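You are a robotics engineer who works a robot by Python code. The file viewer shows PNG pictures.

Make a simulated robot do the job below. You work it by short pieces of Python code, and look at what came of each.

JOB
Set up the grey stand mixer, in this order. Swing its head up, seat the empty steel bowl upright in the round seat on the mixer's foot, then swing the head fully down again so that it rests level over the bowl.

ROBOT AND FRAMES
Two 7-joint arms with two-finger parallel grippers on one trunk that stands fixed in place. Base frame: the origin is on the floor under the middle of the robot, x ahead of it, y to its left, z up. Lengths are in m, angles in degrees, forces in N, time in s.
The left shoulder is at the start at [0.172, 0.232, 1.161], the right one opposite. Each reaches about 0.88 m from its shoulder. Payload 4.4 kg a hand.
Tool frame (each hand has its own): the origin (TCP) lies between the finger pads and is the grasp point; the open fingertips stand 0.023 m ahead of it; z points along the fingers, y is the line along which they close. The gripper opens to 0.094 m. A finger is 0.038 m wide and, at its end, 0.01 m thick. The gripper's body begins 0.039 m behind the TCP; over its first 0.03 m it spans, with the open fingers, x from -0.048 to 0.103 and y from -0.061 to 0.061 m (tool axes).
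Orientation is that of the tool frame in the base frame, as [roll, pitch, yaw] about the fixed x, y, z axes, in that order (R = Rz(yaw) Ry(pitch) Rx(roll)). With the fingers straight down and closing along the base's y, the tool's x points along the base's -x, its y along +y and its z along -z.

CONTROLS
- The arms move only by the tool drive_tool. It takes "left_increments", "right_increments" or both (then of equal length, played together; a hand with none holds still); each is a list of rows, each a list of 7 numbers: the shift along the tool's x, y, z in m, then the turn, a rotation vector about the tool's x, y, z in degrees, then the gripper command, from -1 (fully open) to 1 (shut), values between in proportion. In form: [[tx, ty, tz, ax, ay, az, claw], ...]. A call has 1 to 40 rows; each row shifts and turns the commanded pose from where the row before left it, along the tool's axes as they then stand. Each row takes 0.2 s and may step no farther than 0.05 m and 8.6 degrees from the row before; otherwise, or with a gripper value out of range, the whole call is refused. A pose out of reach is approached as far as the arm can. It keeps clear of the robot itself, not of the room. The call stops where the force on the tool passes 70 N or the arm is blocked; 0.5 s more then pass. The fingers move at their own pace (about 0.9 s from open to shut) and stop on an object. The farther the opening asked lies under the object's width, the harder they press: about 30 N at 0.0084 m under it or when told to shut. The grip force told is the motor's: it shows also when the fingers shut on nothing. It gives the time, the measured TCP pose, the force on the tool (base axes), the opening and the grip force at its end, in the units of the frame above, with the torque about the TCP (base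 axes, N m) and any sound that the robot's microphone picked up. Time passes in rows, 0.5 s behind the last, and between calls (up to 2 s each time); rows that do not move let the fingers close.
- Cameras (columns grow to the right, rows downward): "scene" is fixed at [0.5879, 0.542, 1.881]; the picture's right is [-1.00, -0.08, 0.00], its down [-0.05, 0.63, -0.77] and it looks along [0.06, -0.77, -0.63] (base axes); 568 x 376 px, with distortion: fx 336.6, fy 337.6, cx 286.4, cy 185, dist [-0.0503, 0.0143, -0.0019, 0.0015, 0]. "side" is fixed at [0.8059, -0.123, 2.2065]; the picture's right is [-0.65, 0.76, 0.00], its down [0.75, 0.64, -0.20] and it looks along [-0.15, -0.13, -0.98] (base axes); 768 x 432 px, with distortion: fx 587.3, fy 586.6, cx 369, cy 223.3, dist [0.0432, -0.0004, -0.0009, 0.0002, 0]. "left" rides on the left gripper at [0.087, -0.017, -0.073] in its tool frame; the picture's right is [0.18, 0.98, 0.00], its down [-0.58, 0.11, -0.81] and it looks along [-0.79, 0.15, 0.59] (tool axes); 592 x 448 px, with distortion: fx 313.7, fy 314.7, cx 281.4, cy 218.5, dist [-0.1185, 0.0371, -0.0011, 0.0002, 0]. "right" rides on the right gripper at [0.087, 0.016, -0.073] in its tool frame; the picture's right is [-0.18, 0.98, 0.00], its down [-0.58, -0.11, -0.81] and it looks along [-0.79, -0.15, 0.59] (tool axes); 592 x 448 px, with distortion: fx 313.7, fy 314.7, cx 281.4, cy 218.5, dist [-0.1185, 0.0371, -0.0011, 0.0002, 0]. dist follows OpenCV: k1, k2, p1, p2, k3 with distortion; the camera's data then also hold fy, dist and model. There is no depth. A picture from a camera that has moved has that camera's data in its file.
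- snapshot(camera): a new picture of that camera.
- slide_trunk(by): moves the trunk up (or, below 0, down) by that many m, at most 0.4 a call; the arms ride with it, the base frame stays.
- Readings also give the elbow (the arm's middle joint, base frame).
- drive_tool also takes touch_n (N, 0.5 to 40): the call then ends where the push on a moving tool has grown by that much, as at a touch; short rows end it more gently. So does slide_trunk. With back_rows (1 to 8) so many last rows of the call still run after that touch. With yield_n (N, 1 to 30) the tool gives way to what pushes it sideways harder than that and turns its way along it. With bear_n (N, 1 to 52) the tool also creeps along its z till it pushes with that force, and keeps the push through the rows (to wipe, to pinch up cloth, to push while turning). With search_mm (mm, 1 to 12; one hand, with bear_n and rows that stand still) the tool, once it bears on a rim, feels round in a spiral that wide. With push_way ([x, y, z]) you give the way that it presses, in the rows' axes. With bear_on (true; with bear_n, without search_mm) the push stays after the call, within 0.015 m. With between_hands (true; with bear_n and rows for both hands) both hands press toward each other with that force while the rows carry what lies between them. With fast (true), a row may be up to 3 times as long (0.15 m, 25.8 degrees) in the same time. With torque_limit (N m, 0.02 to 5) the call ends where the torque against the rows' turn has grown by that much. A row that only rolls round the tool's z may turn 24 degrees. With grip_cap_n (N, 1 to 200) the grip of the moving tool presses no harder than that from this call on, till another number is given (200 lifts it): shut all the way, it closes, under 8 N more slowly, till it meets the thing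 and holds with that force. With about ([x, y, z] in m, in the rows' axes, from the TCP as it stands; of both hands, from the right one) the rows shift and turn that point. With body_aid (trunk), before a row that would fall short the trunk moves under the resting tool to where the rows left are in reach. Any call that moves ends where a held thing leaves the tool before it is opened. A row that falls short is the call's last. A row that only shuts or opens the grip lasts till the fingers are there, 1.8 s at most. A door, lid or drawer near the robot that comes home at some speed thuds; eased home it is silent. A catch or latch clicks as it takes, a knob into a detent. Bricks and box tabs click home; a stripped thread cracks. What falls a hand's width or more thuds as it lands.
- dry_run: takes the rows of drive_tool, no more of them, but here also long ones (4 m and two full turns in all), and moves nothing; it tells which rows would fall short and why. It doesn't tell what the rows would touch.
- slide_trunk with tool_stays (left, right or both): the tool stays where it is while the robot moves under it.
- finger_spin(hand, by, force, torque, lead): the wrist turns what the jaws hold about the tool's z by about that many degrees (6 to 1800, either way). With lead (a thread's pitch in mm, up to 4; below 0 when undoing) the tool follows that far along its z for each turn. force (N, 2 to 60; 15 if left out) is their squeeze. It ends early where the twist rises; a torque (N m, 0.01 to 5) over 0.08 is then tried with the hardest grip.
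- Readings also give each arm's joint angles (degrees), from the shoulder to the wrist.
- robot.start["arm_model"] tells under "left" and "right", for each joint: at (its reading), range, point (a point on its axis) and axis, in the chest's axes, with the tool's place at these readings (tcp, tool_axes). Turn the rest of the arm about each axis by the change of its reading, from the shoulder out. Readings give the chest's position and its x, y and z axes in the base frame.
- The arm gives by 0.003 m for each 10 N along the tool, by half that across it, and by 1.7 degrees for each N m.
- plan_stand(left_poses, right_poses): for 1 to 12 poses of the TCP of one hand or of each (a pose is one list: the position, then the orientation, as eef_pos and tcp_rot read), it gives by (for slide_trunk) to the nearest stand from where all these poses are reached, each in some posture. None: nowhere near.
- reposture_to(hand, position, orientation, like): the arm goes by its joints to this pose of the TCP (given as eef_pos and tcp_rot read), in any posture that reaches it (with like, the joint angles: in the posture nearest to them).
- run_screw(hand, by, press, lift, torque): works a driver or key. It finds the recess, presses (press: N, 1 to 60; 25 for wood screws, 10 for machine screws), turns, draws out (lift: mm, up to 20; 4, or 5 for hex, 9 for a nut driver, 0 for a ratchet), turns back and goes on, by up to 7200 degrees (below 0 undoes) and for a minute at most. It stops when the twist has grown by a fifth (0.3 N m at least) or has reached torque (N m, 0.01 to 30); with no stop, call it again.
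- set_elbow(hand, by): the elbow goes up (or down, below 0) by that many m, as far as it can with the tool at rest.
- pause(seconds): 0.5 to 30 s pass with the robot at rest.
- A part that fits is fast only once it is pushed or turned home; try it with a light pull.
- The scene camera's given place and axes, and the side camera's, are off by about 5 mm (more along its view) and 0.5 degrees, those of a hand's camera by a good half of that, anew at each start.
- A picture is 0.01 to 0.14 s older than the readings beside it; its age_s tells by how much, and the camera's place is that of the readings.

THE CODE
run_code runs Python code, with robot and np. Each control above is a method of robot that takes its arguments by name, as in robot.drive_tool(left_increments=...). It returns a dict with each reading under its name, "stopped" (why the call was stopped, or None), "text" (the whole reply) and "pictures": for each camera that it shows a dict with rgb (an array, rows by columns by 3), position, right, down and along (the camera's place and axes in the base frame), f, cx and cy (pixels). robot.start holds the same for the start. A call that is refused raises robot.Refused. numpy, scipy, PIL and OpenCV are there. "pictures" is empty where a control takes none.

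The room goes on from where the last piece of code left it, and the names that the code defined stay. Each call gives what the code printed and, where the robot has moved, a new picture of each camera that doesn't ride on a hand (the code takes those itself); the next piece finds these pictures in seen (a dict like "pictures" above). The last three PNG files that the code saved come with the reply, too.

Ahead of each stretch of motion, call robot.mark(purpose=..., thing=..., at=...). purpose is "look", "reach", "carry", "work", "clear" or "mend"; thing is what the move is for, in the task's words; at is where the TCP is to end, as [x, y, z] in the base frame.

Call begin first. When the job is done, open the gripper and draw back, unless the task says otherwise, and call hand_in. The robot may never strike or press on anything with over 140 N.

Request:
begin()

```text
The code runs in /workdir/runs/start0.
time: 0.0
left_eef_pos: [0.4561, 0.0453, 1.4677]
left_tcp_rot: [-179.9, 0.0, -179.9]
left_force: [0.4, 0.4, -0.6]
left_wrist_torque: [0.0, 0.05, 0.01]
left_grip_width: 0.0942
left_finger_force: 0.1
left_joint angles: [166.2, 55.1, -80.6, 83.8, 143.2, -115.2, 78.0]
left_elbow: [0.3748, 0.3378, 1.4598]
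right_eef_pos: [0.3189, -0.4935, 1.164]
right_tcp_rot: [-179.9, 0.0, -179.9]
right_force: [-0.1, 0.0, -0.3]
right_wrist_torque: [-0.02, 0.01, 0.01]
right_grip_width: 0.0939
right_finger_force: 0.1
right_joint angles: [137.9, 21.4, 82.4, 133.7, -122.7, -88.7, -129.0]
right_elbow: [0.5173, -0.2082, 1.3167]
trunk travel left (down, up): [-0.141, 0.247]
chest position: [0.1321, 0.0002, 1.1329]
chest axes: [[0.9194, 0.0, -0.3934], [0.0, 1.0, 0.0], [0.3934, 0.0, 0.9194]]
at 0 s; pictures: scene, side
```

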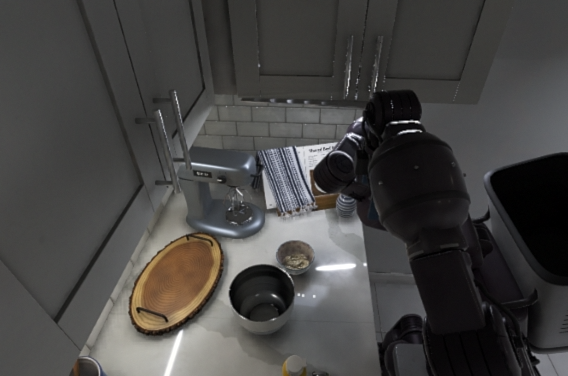

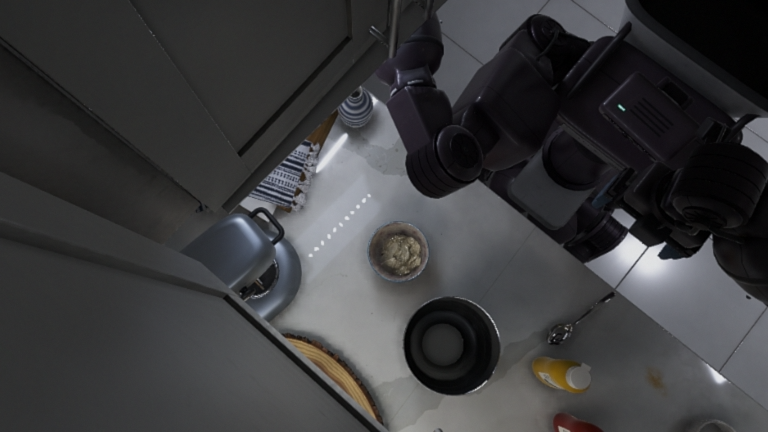

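```python
import cv2, json
from PIL import Image
print(robot.start.keys())
print(robot.start['arm_model'])
P=robot.start['pictures']
for k,v in P.items():
    print(k,{a:b for a,b in v.items() if a!='rgb'})
def crop(p,box,s,name,gamma=0.7):
    im=p['rgb'][box[1]:box[3],box[0]:box[2]]
    im=cv2.resize(im,None,fx=s,fy=s,interpolation=cv2.INTER_CUBIC)
    im=(255*(im/255.)**gamma).astype(np.uint8)
    Image.fromarray(im).save(name)
crop(P['scene'],(150,120,330,260),6,'a.png')
crop(P['side'],(160,170,360,350),5,'b.png')
r=robot.snapshot(camera='right'); l=robot.snapshot(camera='left')
print(r.keys())
Image.fromarray(np.hstack([l['pictures']['left']['rgb'],r['pictures']['right']['rgb']])).save('c.png')
```

```text
dict_keys(['stopped', 'text', 'time', 'left_eef_pos', 'left_tcp_rot', 'left_force', 'left_wrist_torque', 'left_grip_width', 'left_finger_force', 'left_joint angles', 'left_elbow', 'right_eef_pos', 'right_tcp_rot', 'right_force', 'right_wrist_torque', 'right_grip_width', 'right_finger_force', 'right_joint angles', 'right_elbow', 'trunk travel left (down, up)', 'chest position', 'chest axes', 'pictures', 'arm_model'])
{'left': {'at': [166.18, 55.11, -80.57, 83.81, 143.16, -115.17, 77.98], 'range': [[-66.0, 170.0], [-23.0, 147.0], [-147.0, 147.0], [2.0, 144.0], [-164.0, 164.0], [-115.0, 115.0], [-172.0, 172.0]], 'point': [[0.02, 0.1708, 0.0], [0.0252, 0.2321, 0.0411], [0.0464, 0.2726, 0.1437], [0.0953, 0.3377, 0.3949], [0.102, 0.2544, 0.4739], [0.1034, 0.0465, 0.5835], [0.1251, 0.0464, 0.5329]], 'axis': [[0.0, -0.9553, -0.2955], [-0.9711, -0.0706, 0.2282], [-0.1884, -0.3607, -0.9135], [0.982, -0.0827, -0.1699], [-0.0061, 0.8847, -0.4661], [-0.8991, -0.2089, -0.3847], [-0.3936, 0.001, 0.9193]], 'slides': [False, False, False, False, False, False, False], 'tcp': [0.1672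, 0.0463, 0.4346], 'tool_axes': [[-0.9193, -0.0007, -0.3936], [-0.0002, 1.0, -0.0012], [0.3936, -0.001, -0.9193]]}, 'right': {'at': [137.9, 21.43, 82.36, 133.66, -122.7, -88.67, -128.96], 'range': [[-66.0, 170.0], [-23.0, 147.0], [-147.0, 147.0], [2.0, 144.0], [-164.0, 164.0], [-115.0, 115.0], [-172.0, 172.0]], 'point': [[0.02, -0.1708, 0.0], [0.0346, -0.2335, 0.0364], [0.1097, -0.2169, 0.1182], [0.2803, -0.2077, 0.3195], [0.2295, -0.3108, 0.3137], [0.0959, -0.4936, 0.2508], [0.1176, -0.4937, 0.2003]], 'axis': [[0.0, -0.9553, 0.2955], [0.742, -0.1981, -0.6404], [0.6685, 0.148, 0.7288], [0.7288, -0.3252, -0.6025], [-0.5685, -0.7779, -0.2678], [-0.7149, 0.6282, -0.3071], [0.3938, -0.0012, -0.9192]], 'slides': [False, False, False, False, False, False, False], 'tcp': [0.1597, -0.4938, 0.1019], 'tool_axes': [[-0.9192, -0.0008, -0.3938], [-0.0003, 1.0, -0.0014], [0.3938, -0.0012, -0.9192]]}}
scene {'position': array([0.5879, 0.542 , 1.881 ]), 'right': array([-0.997 , -0.0776,  0.    ]), 'down': array([-0.0491,  0.6314, -0.7739]), 'along': array([ 0.0601, -0.7716, -0.6333]), 'f': 336.6, 'cx': 286.4, 'cy': 185.0, 'fy': 337.6, 'dist': array([-0.0503,  0.0143, -0.0019,  0.0015,  0.    ]), 'model': 'radial', 'age_s': 0.086}
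right {'position': array([ 0.2318, -0.4772,  1.2373]), 'right': array([ 0.1829,  0.9832, -0.0013]), 'down': array([ 0.5817, -0.1071,  0.8064]), 'along': array([ 0.7926, -0.1482, -0.5915]), 'f': 313.7, 'cx': 281.4, 'cy': 218.5, 'fy': 314.7, 'dist': array([-0.1185,  0.0371, -0.0011,  0.0002,  0.    ]), 'model': 'radial', 'age_s': 0.055}
left {'position': array([0.3705, 0.0297, 1.5407]), 'right': array([-1.821e-01,  9.833e-01,  6.000e-04]), 'down': array([0.5814, 0.1071, 0.8066]), 'along': array([ 0.793 ,  0.1472, -0.5911]), 'f': 313.7, 'cx': 281.4, 'cy': 218.5, 'fy': 314.7, 'dist': array([-0.1185,  0.0371, -0.0011,  0.0002,  0.    ]), 'model': 'radial', 'age_s': 0.04}
side {'position': array([ 0.8059, -0.123 ,  2.2065]), 'right': array([-0.6499,  0.76  ,  0.    ]), 'down': array([ 0.7453,  0.6373, -0.196 ]), 'along': array([-0.149 , -0.1274, -0.9806]), 'f': 587.3, 'cx': 369.0, 'cy': 223.3, 'fy': 586.6, 'dist': array([ 0.0432, -0.0004, -0.0009,  0.0002,  0.    ]), 'model': 'radial', 'age_s': 0.102}
dict_keys(['stopped', 'text', 'taken', 'pictures'])
at 0 s; pictures: a.png, b.png, c.png
```

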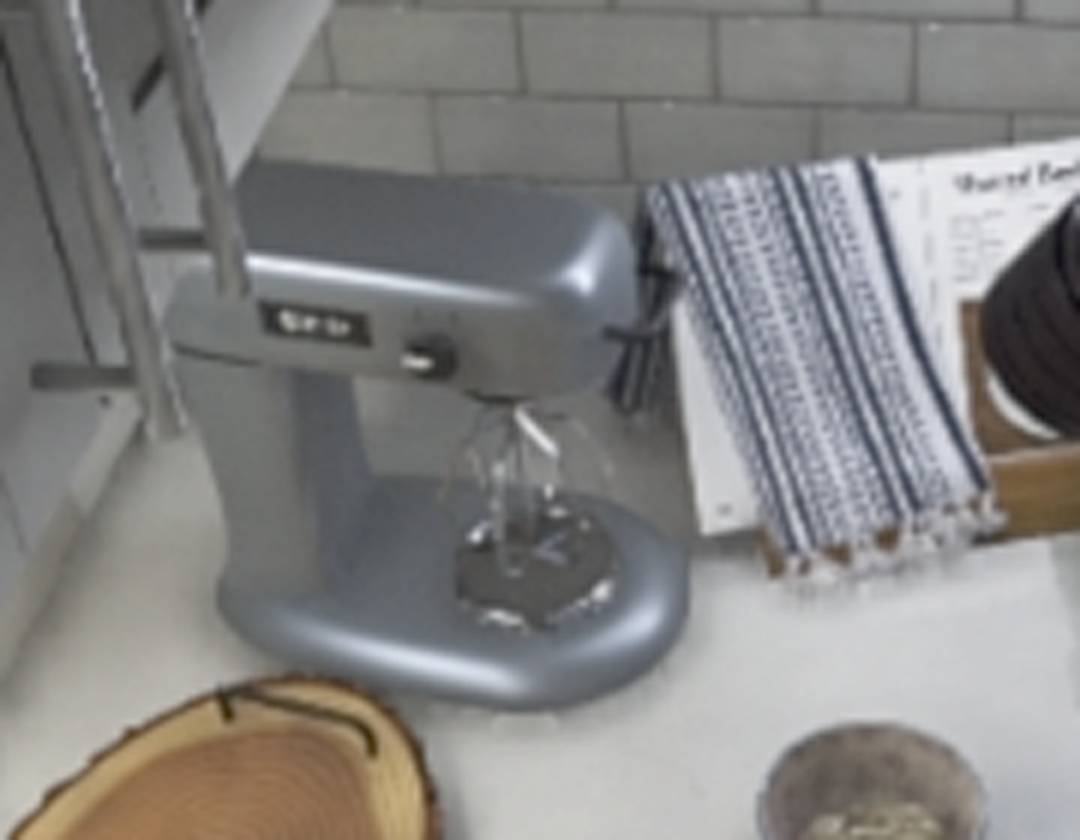

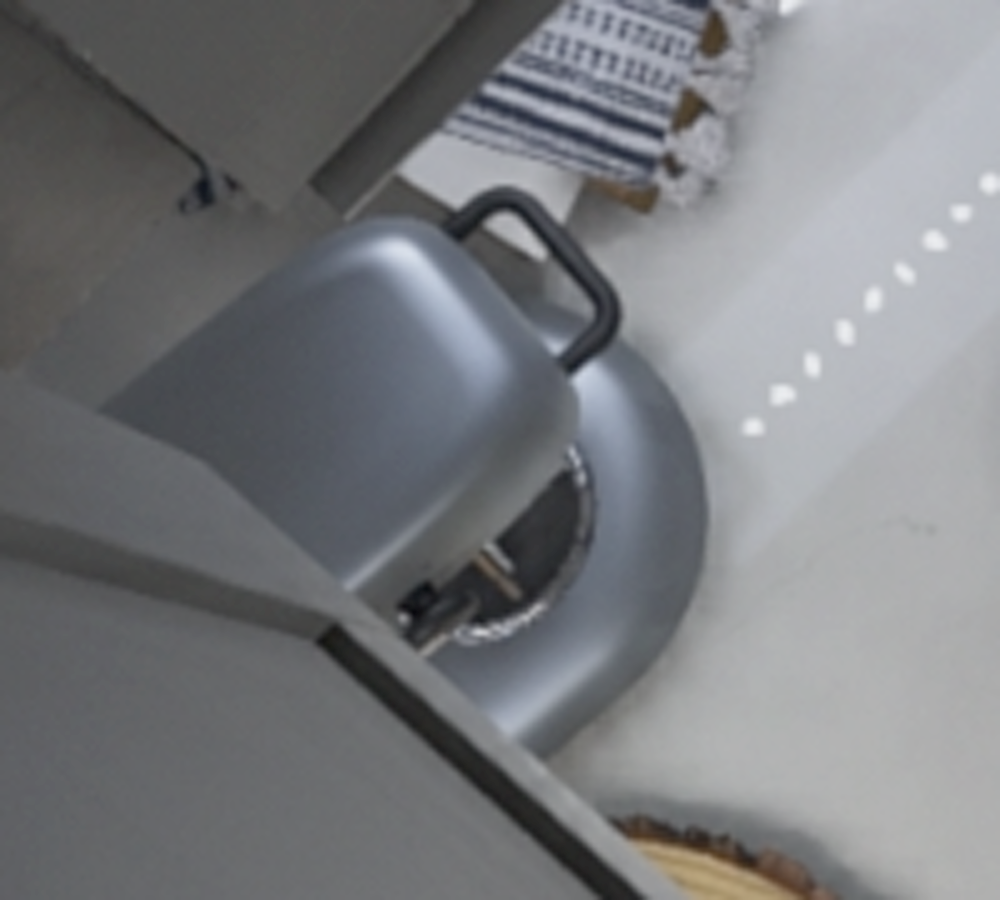

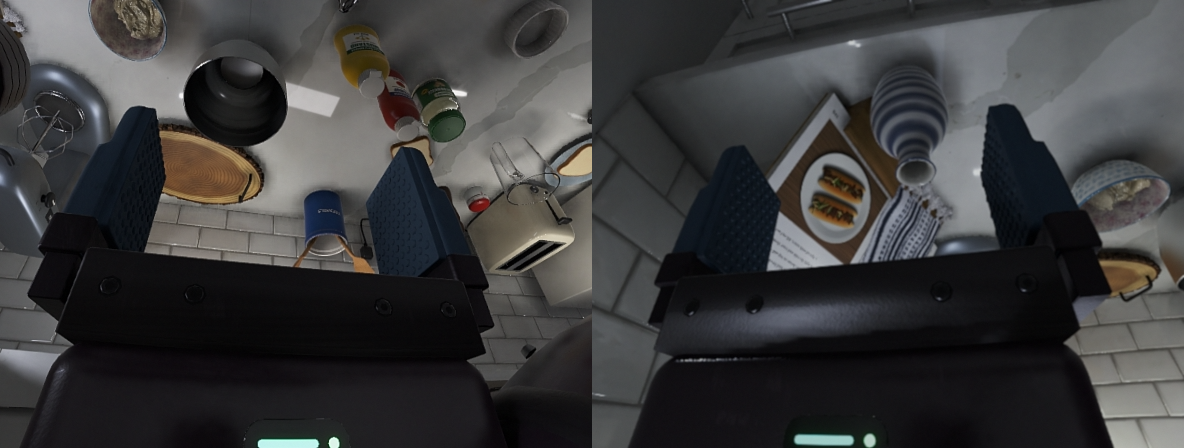

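```python
from scipy.spatial.transform import Rotation as Rot
np.set_printoptions(precision=4,suppress=True)
P0=dict(P); P0['left']=l['pictures']['left']; P0['right']=r['pictures']['right']
def K(p): return np.array([[p['f'],0,p['cx']],[0,p['fy'],p['cy']],[0,0,1.]])
def RC(p): return np.array([p['right'],p['down'],p['along']])
def ray(p,uv):
    n=cv2.undistortPointsIter(np.array([[uv]],float),K(p),np.array(p['dist']),None,None,(3,100,1e-9))[0,0]
    d=RC(p).T@np.array([n[0],n[1],1.]); return np.array(p['position']),d/np.linalg.norm(d)
def proj(p,X):
    X=np.atleast_2d(X); c=(X-p['position'])@RC(p).T
    return cv2.projectPoints(c.reshape(-1,1,3),np.zeros(3),np.zeros(3),K(p),np.array(p['dist']))[0][:,0]
def tri(*obs):
    A=np.zeros((3,3));b=np.zeros(3)
    for p,uv in obs:
        o,d=ray(p,uv);M=np.eye(3)-np.outer(d,d);A+=M;b+=M@o
    X=np.linalg.solve(A,b)
    return X,[np.round(proj(p,X)[0]-uv,1) for p,uv in obs]
def onz(p,uv,z):
    o,d=ray(p,uv);return o+d*(z-o[2])/d[2]
def c2p(box,s,uv): return (box[0]+(uv[0]+.5)/s-.5, box[1]+(uv[1]+.5)/s-.5)
A=lambda u,v:(P0['scene'],c2p((150,120),6,(u,v)))
B=lambda u,v:(P0['side'],c2p((160,170),5,(u,v)))
print('handle near root',tri(A(607,332),B(565,365)))
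print('handle near corner',tri(A(655,333),B(610,320)))
print('handle far corner',tri(A(672,275),B(510,195)))
crop(P0['scene'],(210,225,330,345),8,'a.png')
crop(P0['side'],(350,205,520,405),5,'b.png')
crop(P0['left'],(0,0,310,260),4,'c.png')
```

```text
handle near root (array([ 0.7846, -0.3659,  1.1721]), [array([-0.7,  0.1]), array([ 0.6, -1.3])])
handle near corner (array([ 0.7594, -0.3653,  1.1726]), [array([-1.6,  0.3]), array([ 1.4, -2.7])])
handle far corner (array([ 0.753 , -0.4219,  1.1739]), [array([-0.3,  0.1]), array([ 0.3, -0.6])])
at 0 s; pictures: a.png, b.png, c.png
```

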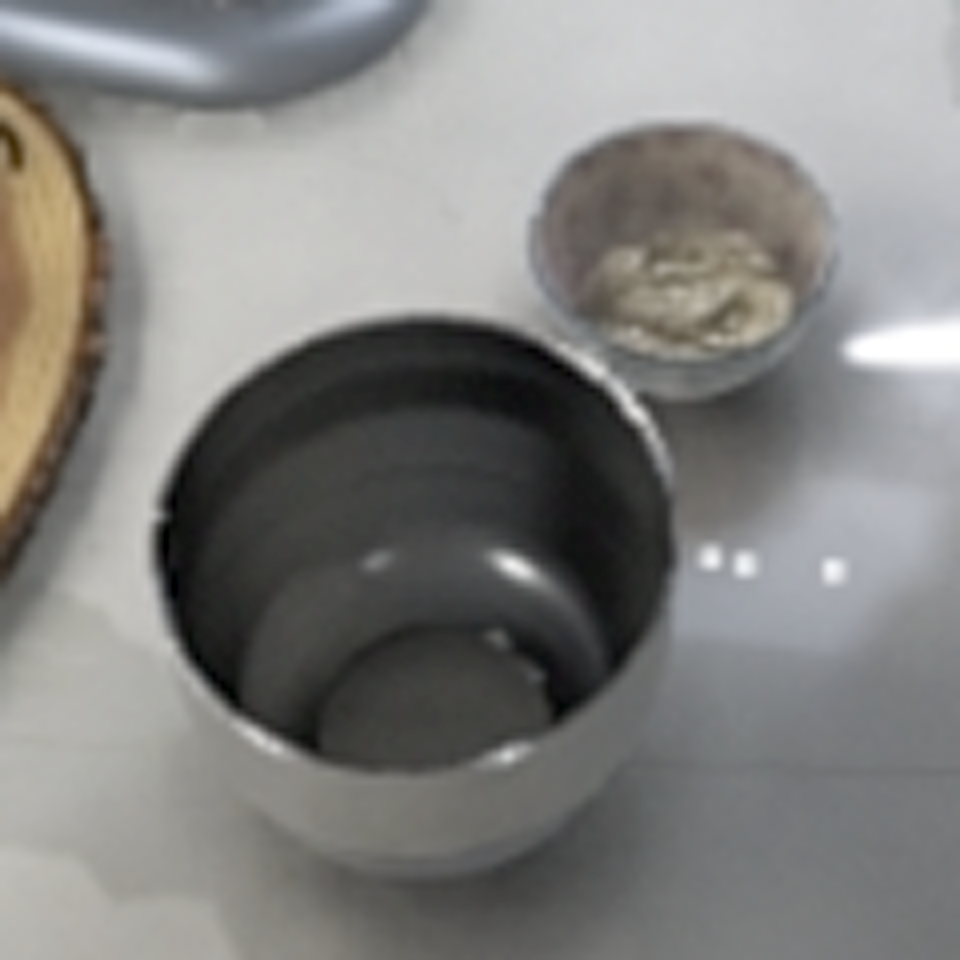

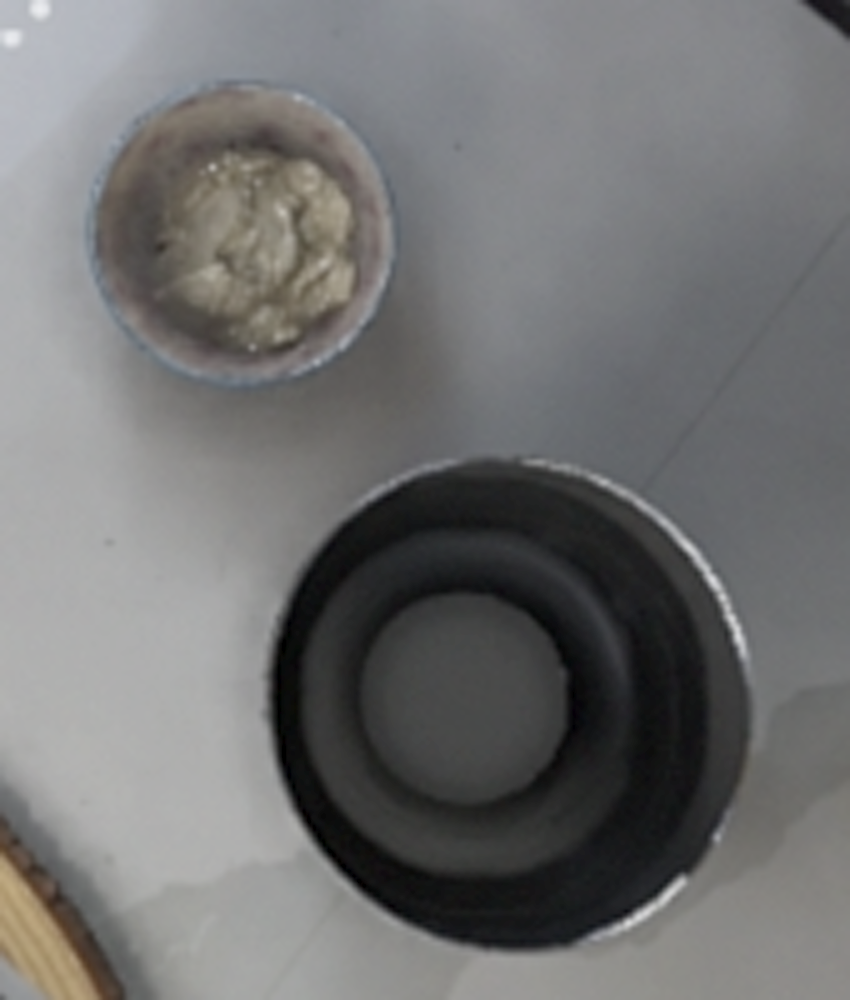

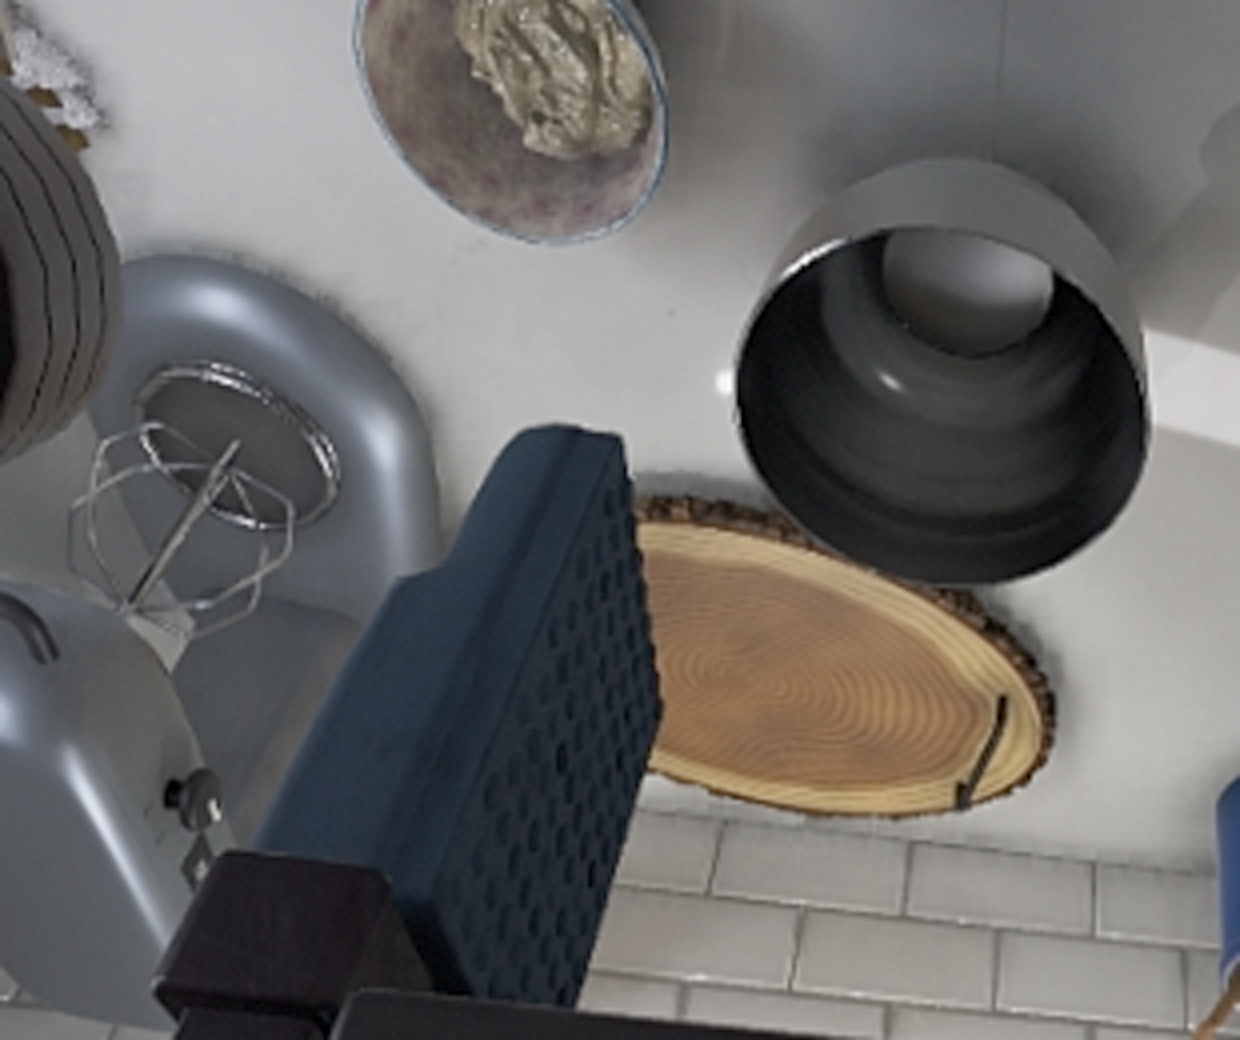

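```python
from scipy.optimize import least_squares
def pts(box,s,L): return [c2p(box,s,x) for x in L]
circ={}
circ['rim']={'scene':pts((210,225),8,[(420,316),(300,343),(210,425),(157,545),(180,650),(260,737),(400,773),(510,755),(620,670),(675,545),(640,415),(560,350)]),
 'side':pts((350,205),5,[(500,457),(380,493),(300,580),(268,700),(300,830),(400,922),(520,951),(640,920),(720,835),(753,710),(715,580),(620,487)]),
 'left':pts((0,0),4,[(930,225),(810,255),(738,360),(750,460),(830,545),(960,584),(1080,552),(1148,440),(1115,320),(1030,250)])}
circ['bot']={'scene':pts((210,225),8,[(318,730),(350,665),(435,627),(515,655),(550,715)]),
 'side':pts((350,205),5,[(465,592),(390,625),(361,700),(395,775),(465,803),(540,772),(568,700),(540,625)]),
 'left':pts((0,0),4,[(884,270),(905,325),(975,356),(1035,330),(1053,285)])}
circ['seat']={'scene':pts((150,120),6,[(456,580),(490,617),(540,625),(595,598),(616,560),(590,520),(480,530)]),
 'side':pts((160,170),5,[(570,455),(588,510),(575,570),(535,615),(480,635)]),
 'left':pts((0,0),4,[(140,405),(160,375),(210,368),(270,393),(320,440),(335,480),(310,517),(260,525),(200,497)])}
circ['small']={'scene':pts((210,225),8,[(680,122),(570,165),(532,245),(580,330),(690,367),(790,325),(835,240),(790,160)]),
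 'side':pts((350,205),5,[(240,82),(135,125),(88,235),(135,340),(245,387),(355,335),(397,235),(350,125)]),
 'left':pts((0,0),4,[(356,40),(390,140),(470,220),(560,243),(640,205),(667,130),(645,50)])}
def circ_res(p,uvs,c):
    out=[]
    for uv in uvs:
        X=onz(p,uv,c[2]); d=X[:2]-c[:2]; a=np.arctan2(d[1],d[0])
        aa=np.array([a-.01,a,a+.01]); q=proj(p,np.c_[c[0]+c[3]*np.cos(aa),c[1]+c[3]*np.sin(aa),[c[2]]*3])
        t=q[2]-q[0];t/=np.linalg.norm(t); e=np.array(uv)-q[1]; out.append(t[0]*e[1]-t[1]*e[0])
    return out
init={'rim':[.7,-.1,1.05,.1],'bot':[.7,-.1,.92,.05],'seat':[.85,-.4,.95,.055],'small':[.6,-.3,.98,.06]}
fit={}
for k,v in circ.items():
    s=least_squares(lambda c:np.concatenate([circ_res(P0[n],u,c) for n,u in v.items()]),init[k])
    fit[k]=s.x;print(k,s.x,np.std(s.fun))
crop(P0['scene'],(0,0,568,376),2.5,'a.png',0.55)
crop(P0['side'],(0,0,768,432),2,'b.png',0.55)
crop(P0['right'],(0,0,592,448),2,'c.png',0.6)
```

```text
rim [0.7069 0.0052 1.0499 0.0926] 1.4299964956306281
bot [0.7071 0.0049 0.9127 0.0452] 1.499637136196621
seat [ 0.8593 -0.4042  0.9414  0.0521] 1.0735378684150485
small [ 0.6235 -0.1941  0.9715  0.0657] 1.3733495454091402
at 0 s; pictures: a.png, b.png, c.png
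```

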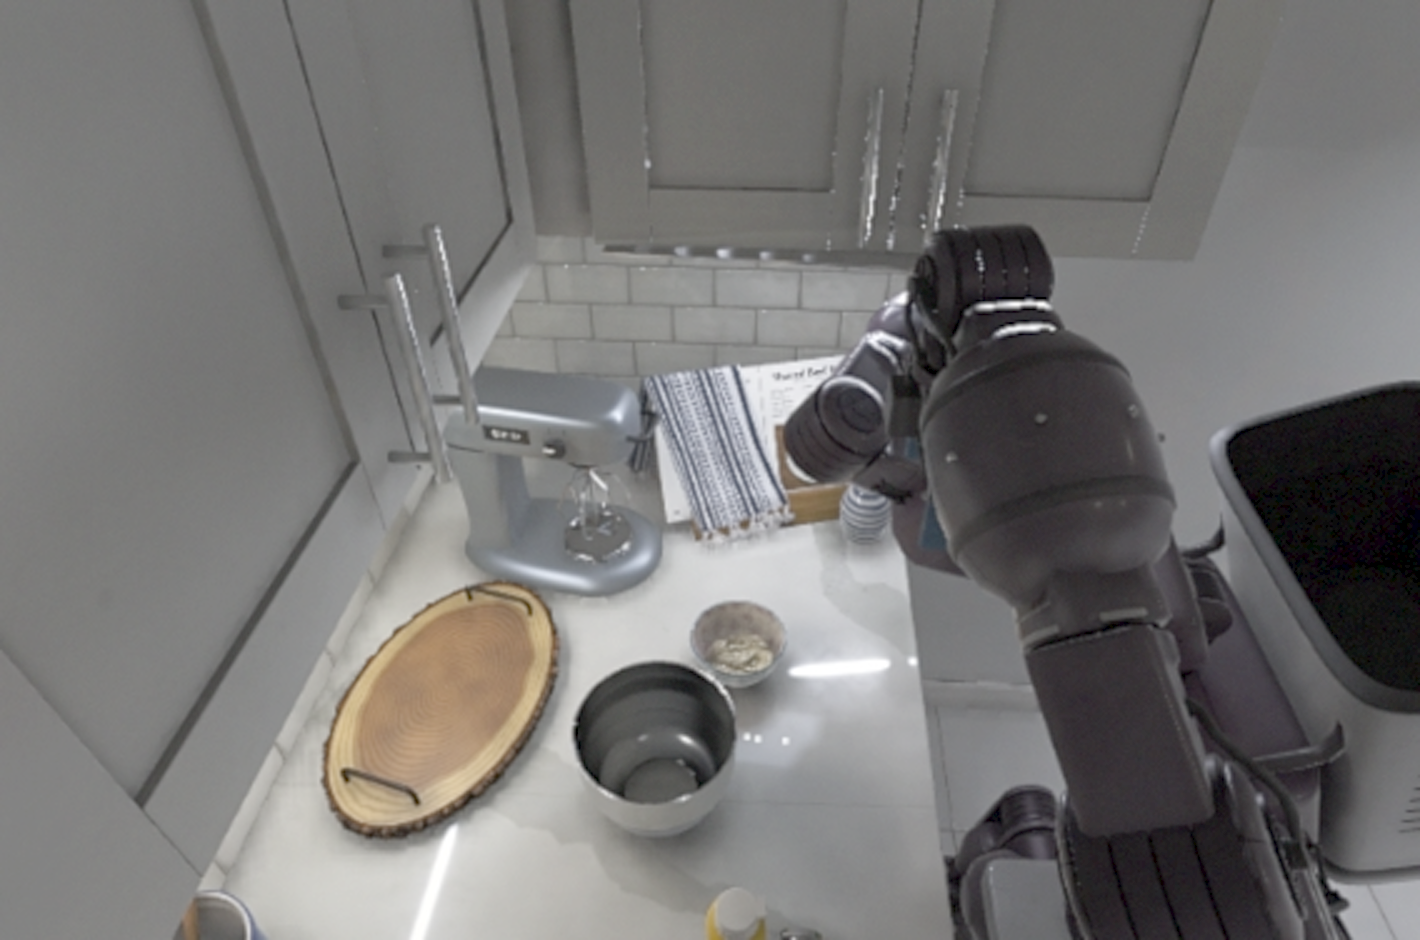

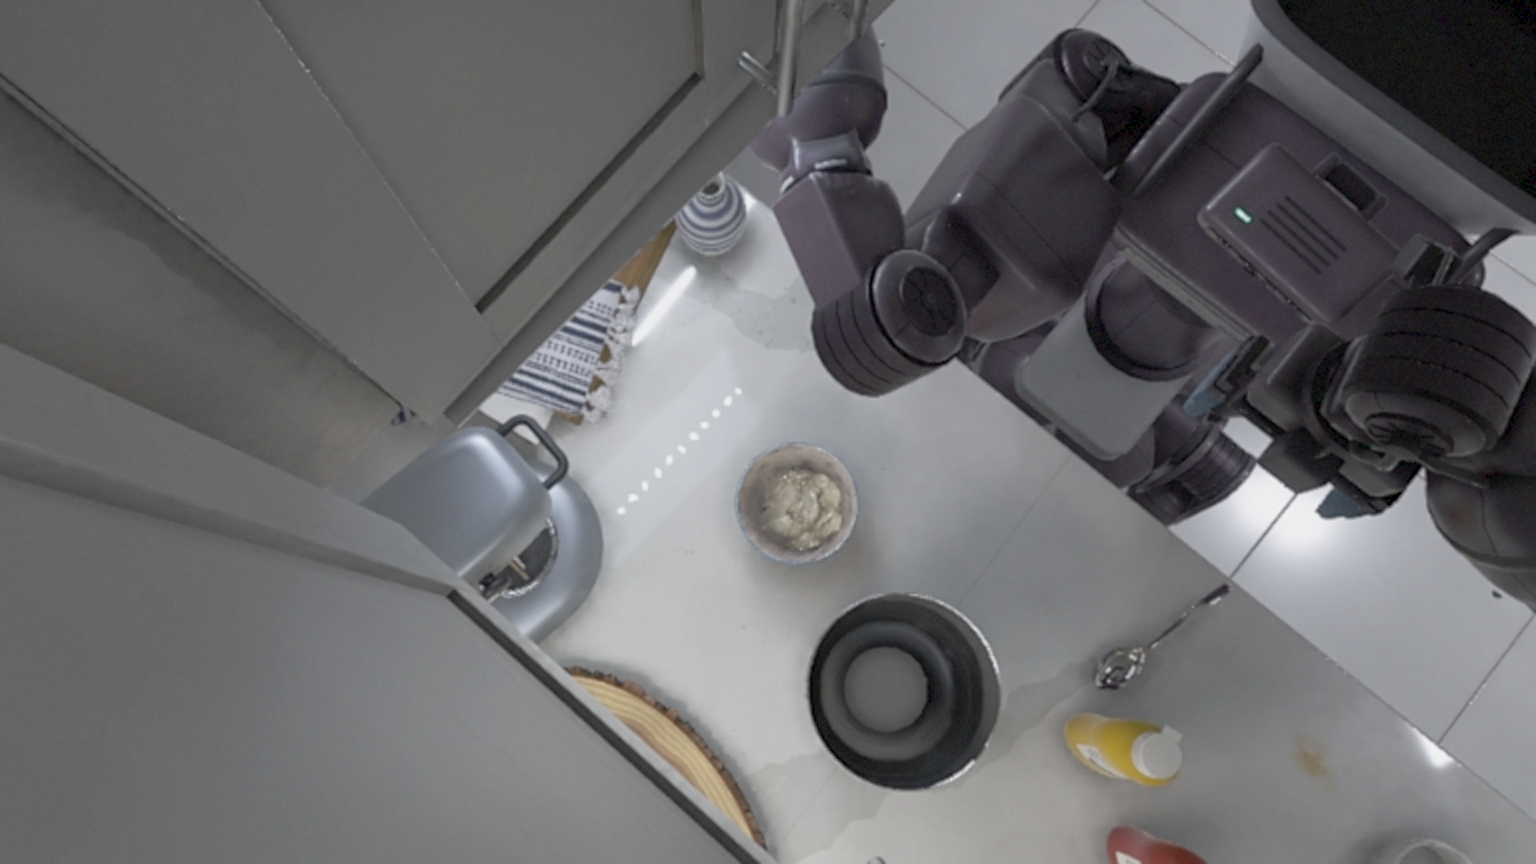

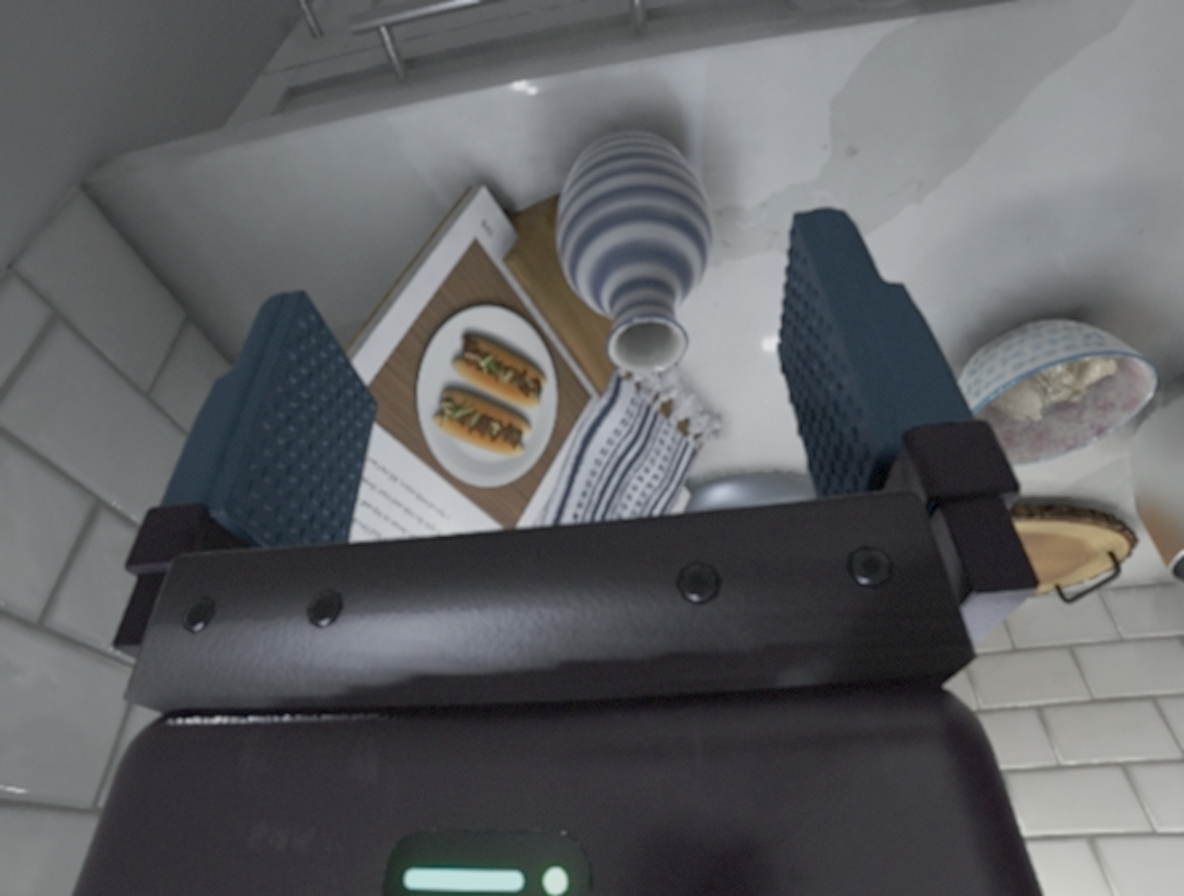

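```python
S=lambda u,v:(P0['scene'],c2p((0,0),2.5,(u,v)))
D=lambda u,v:(P0['side'],c2p((0,0),2,(u,v)))
Rr=lambda u,v:(P0['right'],c2p((0,0),2,(u,v)))
Ll=lambda u,v:(P0['left'],c2p((0,0),4,(u,v)))
for n,o in {'rcab panel corner':(S(650,188),D(478,312)),'rcab panel c2':(S(833,190),D(700,75)),'rcab door corner':(S(595,238),D(430,425)),
 'rcab handle bottom':(S(866,247),D(783,112)),'bcab panel corner':(S(513,220),D(450,593)),
 'vase top':(D(712,183),Rr(648,343)),'knob':(A(420,358),Ll(205,800)),'handle root':(A(607,332),B(565,365),Ll(50,655)),
 'whisk tip':(Ll(237,441),B(518,595)),'whisk top':(Ll(128,607),A(515,405)),
 'tray handle':(S(417,795),Ll(1003,700)),'tray handle2':(S(345,772),Ll(962,805)),
 'spot':(Ll(672,312),(P0['side'],c2p((350,205),5,(110,542))))}.items(): print(n,tri(*o))
print('edge',onz(*D(960,360),.91),onz(*D(1536,825),.91),onz(*S(950,930),.91),onz(*Rr(400,100),.91))
print('wall right',onz(*Rr(82,185),.91))
print('wall back',onz(*Ll(900,835),.91))
print('book',onz(*S(667,522),.93),onz(*S(700,540),.91),onz(*D(580,420),.91))
crop(P0['scene'],(165,135,275,225),10,'a.png',0.7)
crop(P0['left'],(0,50,130,270),5,'b.png',0.7)
```

```text
rcab panel corner (array([ 0.7388, -0.3889,  1.5167]), [array([-0.6,  0.1]), array([ 0.7, -1.3])])
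rcab panel c2 (array([ 0.5319, -0.3875,  1.5204]), [array([-0.9,  0.4]), array([ 1.1, -2. ])])
rcab door corner (array([ 0.8085, -0.3839,  1.4559]), [array([-1. ,  0.2]), array([ 1.1, -2.2])])
rcab handle bottom (array([ 0.4943, -0.3466,  1.4714]), [array([-1.7,  0.7]), array([ 2. , -3.2])])
bcab panel corner (array([ 0.8724, -0.2845,  1.5193]), [array([-1.5,  0.1]), array([ 1.4, -3.1])])
vase top (array([ 0.431 , -0.4784,  1.0433]), [array([0.7, 0.4]), array([-1.7,  0.8])])
knob (array([ 0.8823, -0.3283,  1.1758]), [array([0. , 0.3]), array([-0.5,  0.4])])
handle root (array([ 0.7858, -0.3608,  1.1762]), [array([-1.4,  0.1]), array([1.9, 0.6]), array([-3.6, -1.4])])
whisk tip (array([ 0.8595, -0.3815,  0.9452]), [array([8.5, 4. ]), array([-2. , -8.3])])
whisk top (array([ 0.8489, -0.393 ,  1.0884]), [array([-1.1,  0.8]), array([0.1, 0.7])])
tray handle (array([0.9838, 0.0582, 0.9501]), [array([0.1, 0.3]), array([-0.3,  0.3])])
tray handle2 (array([1.078 , 0.0416, 0.9641]), [array([-0.3, -0.8]), array([ 0.6, -0.6])])
spot (array([ 0.7585, -0.1536,  0.9051]), [array([-1.8, -0.8]), array([0.9, 1.6])])
edge [ 0.3677 -0.1654  0.91  ] [0.3765 0.5958 0.91  ] [0.3622 0.1455 0.91  ] [ 0.3635 -0.5888  0.91  ]
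wall right [ 0.3675 -0.7968  0.91  ]
wall back [ 1.1954 -0.006   0.91  ]
book [ 0.748  -0.4585  0.93  ] [ 0.6921 -0.4412  0.91  ] [ 0.7016 -0.4479  0.91  ]
at 0 s; pictures: a.png, b.png
```

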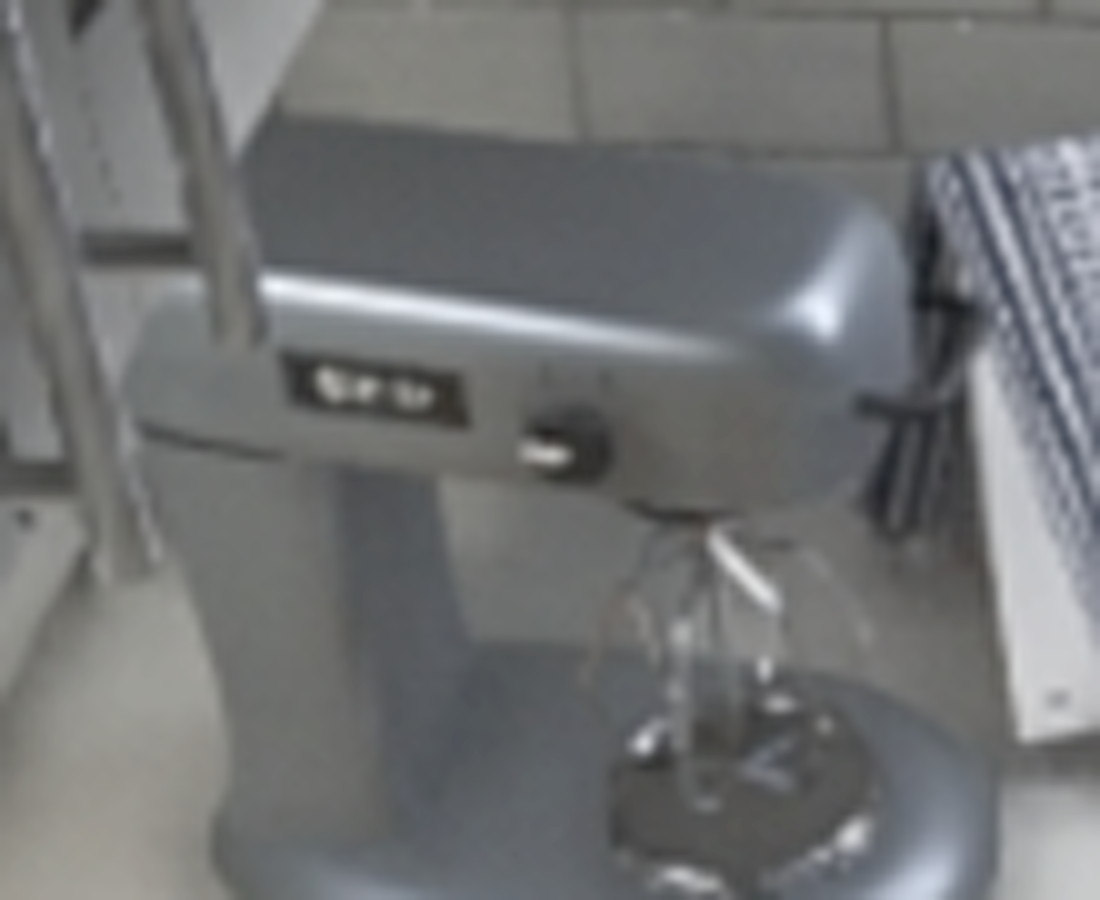

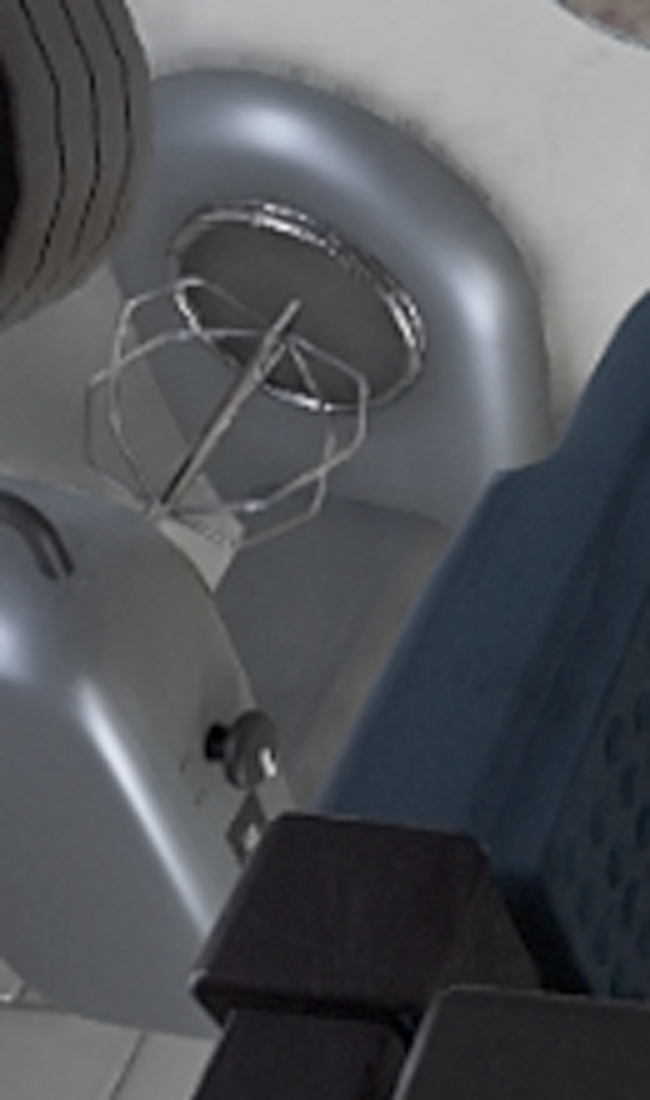

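```python
AM=robot.start['arm_model']
def fk(q,hand='right',st=None):
    st=st or last
    m=AM[hand]; C=np.array(st['chest axes']).T; c=np.array(st['chest position'])
    R=np.eye(3);t=np.zeros(3);ps=[];ax=[]
    for i in range(7):
        p=np.array(m['point'][i]);a=np.array(m['axis'][i]);a=a/np.linalg.norm(a)
        ps.append(c+C@(R@p+t));ax.append(C@R@a)
        Ri=Rot.from_rotvec(a*np.radians(q[i]-m['at'][i])).as_matrix()
        t=R@(p-Ri@p)+t;R=R@Ri
    return c+C@(R@np.array(m['tcp'])+t), C@R@np.array(m['tool_axes']).T, np.array(ps),np.array(ax)
last=robot.start
print(fk(last['right_joint angles']))
def pose(st=None,hand='right'):
    st=st or last
    return np.array(st[hand+'_eef_pos']),Rot.from_euler('xyz',st[hand+'_tcp_rot'],degrees=True).as_matrix()
def rows_from(p0,R0,way):
    rows=[]
    for p,R,g in way:
        rows.append([*(R0.T@(p-p0)),*Rot.from_matrix(R0.T@R).as_rotvec(degrees=True),g]);p0,R0=p,R
    return [[float(x) for x in r_] for r_ in rows]
yaw=np.radians(-6)
def Rh(pitch,side=1,yw=yaw):
    z=np.array([np.cos(yw)*np.cos(np.radians(pitch)),np.sin(yw)*np.cos(np.radians(pitch)),np.sin(np.radians(pitch))])
    x=side*np.array([-np.sin(yw),np.cos(yw),0]);return np.c_[x,np.cross(z,x),z]
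p0,R0=pose()
for side in (1,-1):
    d=robot.dry_run(right_increments=rows_from(p0,R0,[(np.array([.68,-.386,1.18]),Rh(-10,side),-.5)]))
    print(d)
crop(P0['side'],(570,130,768,290),6,'a.png',0.5)
crop(P0['side'],(350,0,520,210),5,'b.png',0.5)
```

```text
(array([ 0.3191, -0.4933,  1.1635]), array([[-1.    , -0.0017,  0.0008],
       [-0.0017,  1.    , -0.0001],
       [-0.0008, -0.0001, -1.    ]]), array([[ 0.1505, -0.1706,  1.125 ],
       [ 0.1782, -0.2333,  1.1528],
       [ 0.2795, -0.2166,  1.1984],
       [ 0.5155, -0.2073,  1.3163],
       [ 0.4665, -0.3104,  1.3309],
       [ 0.319 , -0.4933,  1.3255],
       [ 0.3191, -0.4933,  1.2705]]), array([[ 0.1163, -0.9553,  0.2717],
       [ 0.4303, -0.1981, -0.8807],
       [ 0.9013,  0.1485,  0.407 ],
       [ 0.4331, -0.3246, -0.8409],
       [-0.6279, -0.778 , -0.0231],
       [-0.7782,  0.6281, -0.0007],
       [ 0.0008, -0.0001, -1.    ]]))
{'stopped': None, 'text': 'every row is in reach', 'every row is in reach': '', 'pictures': {}}
{'stopped': None, 'text': 'every row is in reach', 'every row is in reach': '', 'pictures': {}}
at 0 s; pictures: scene, side, a.png, b.png
```

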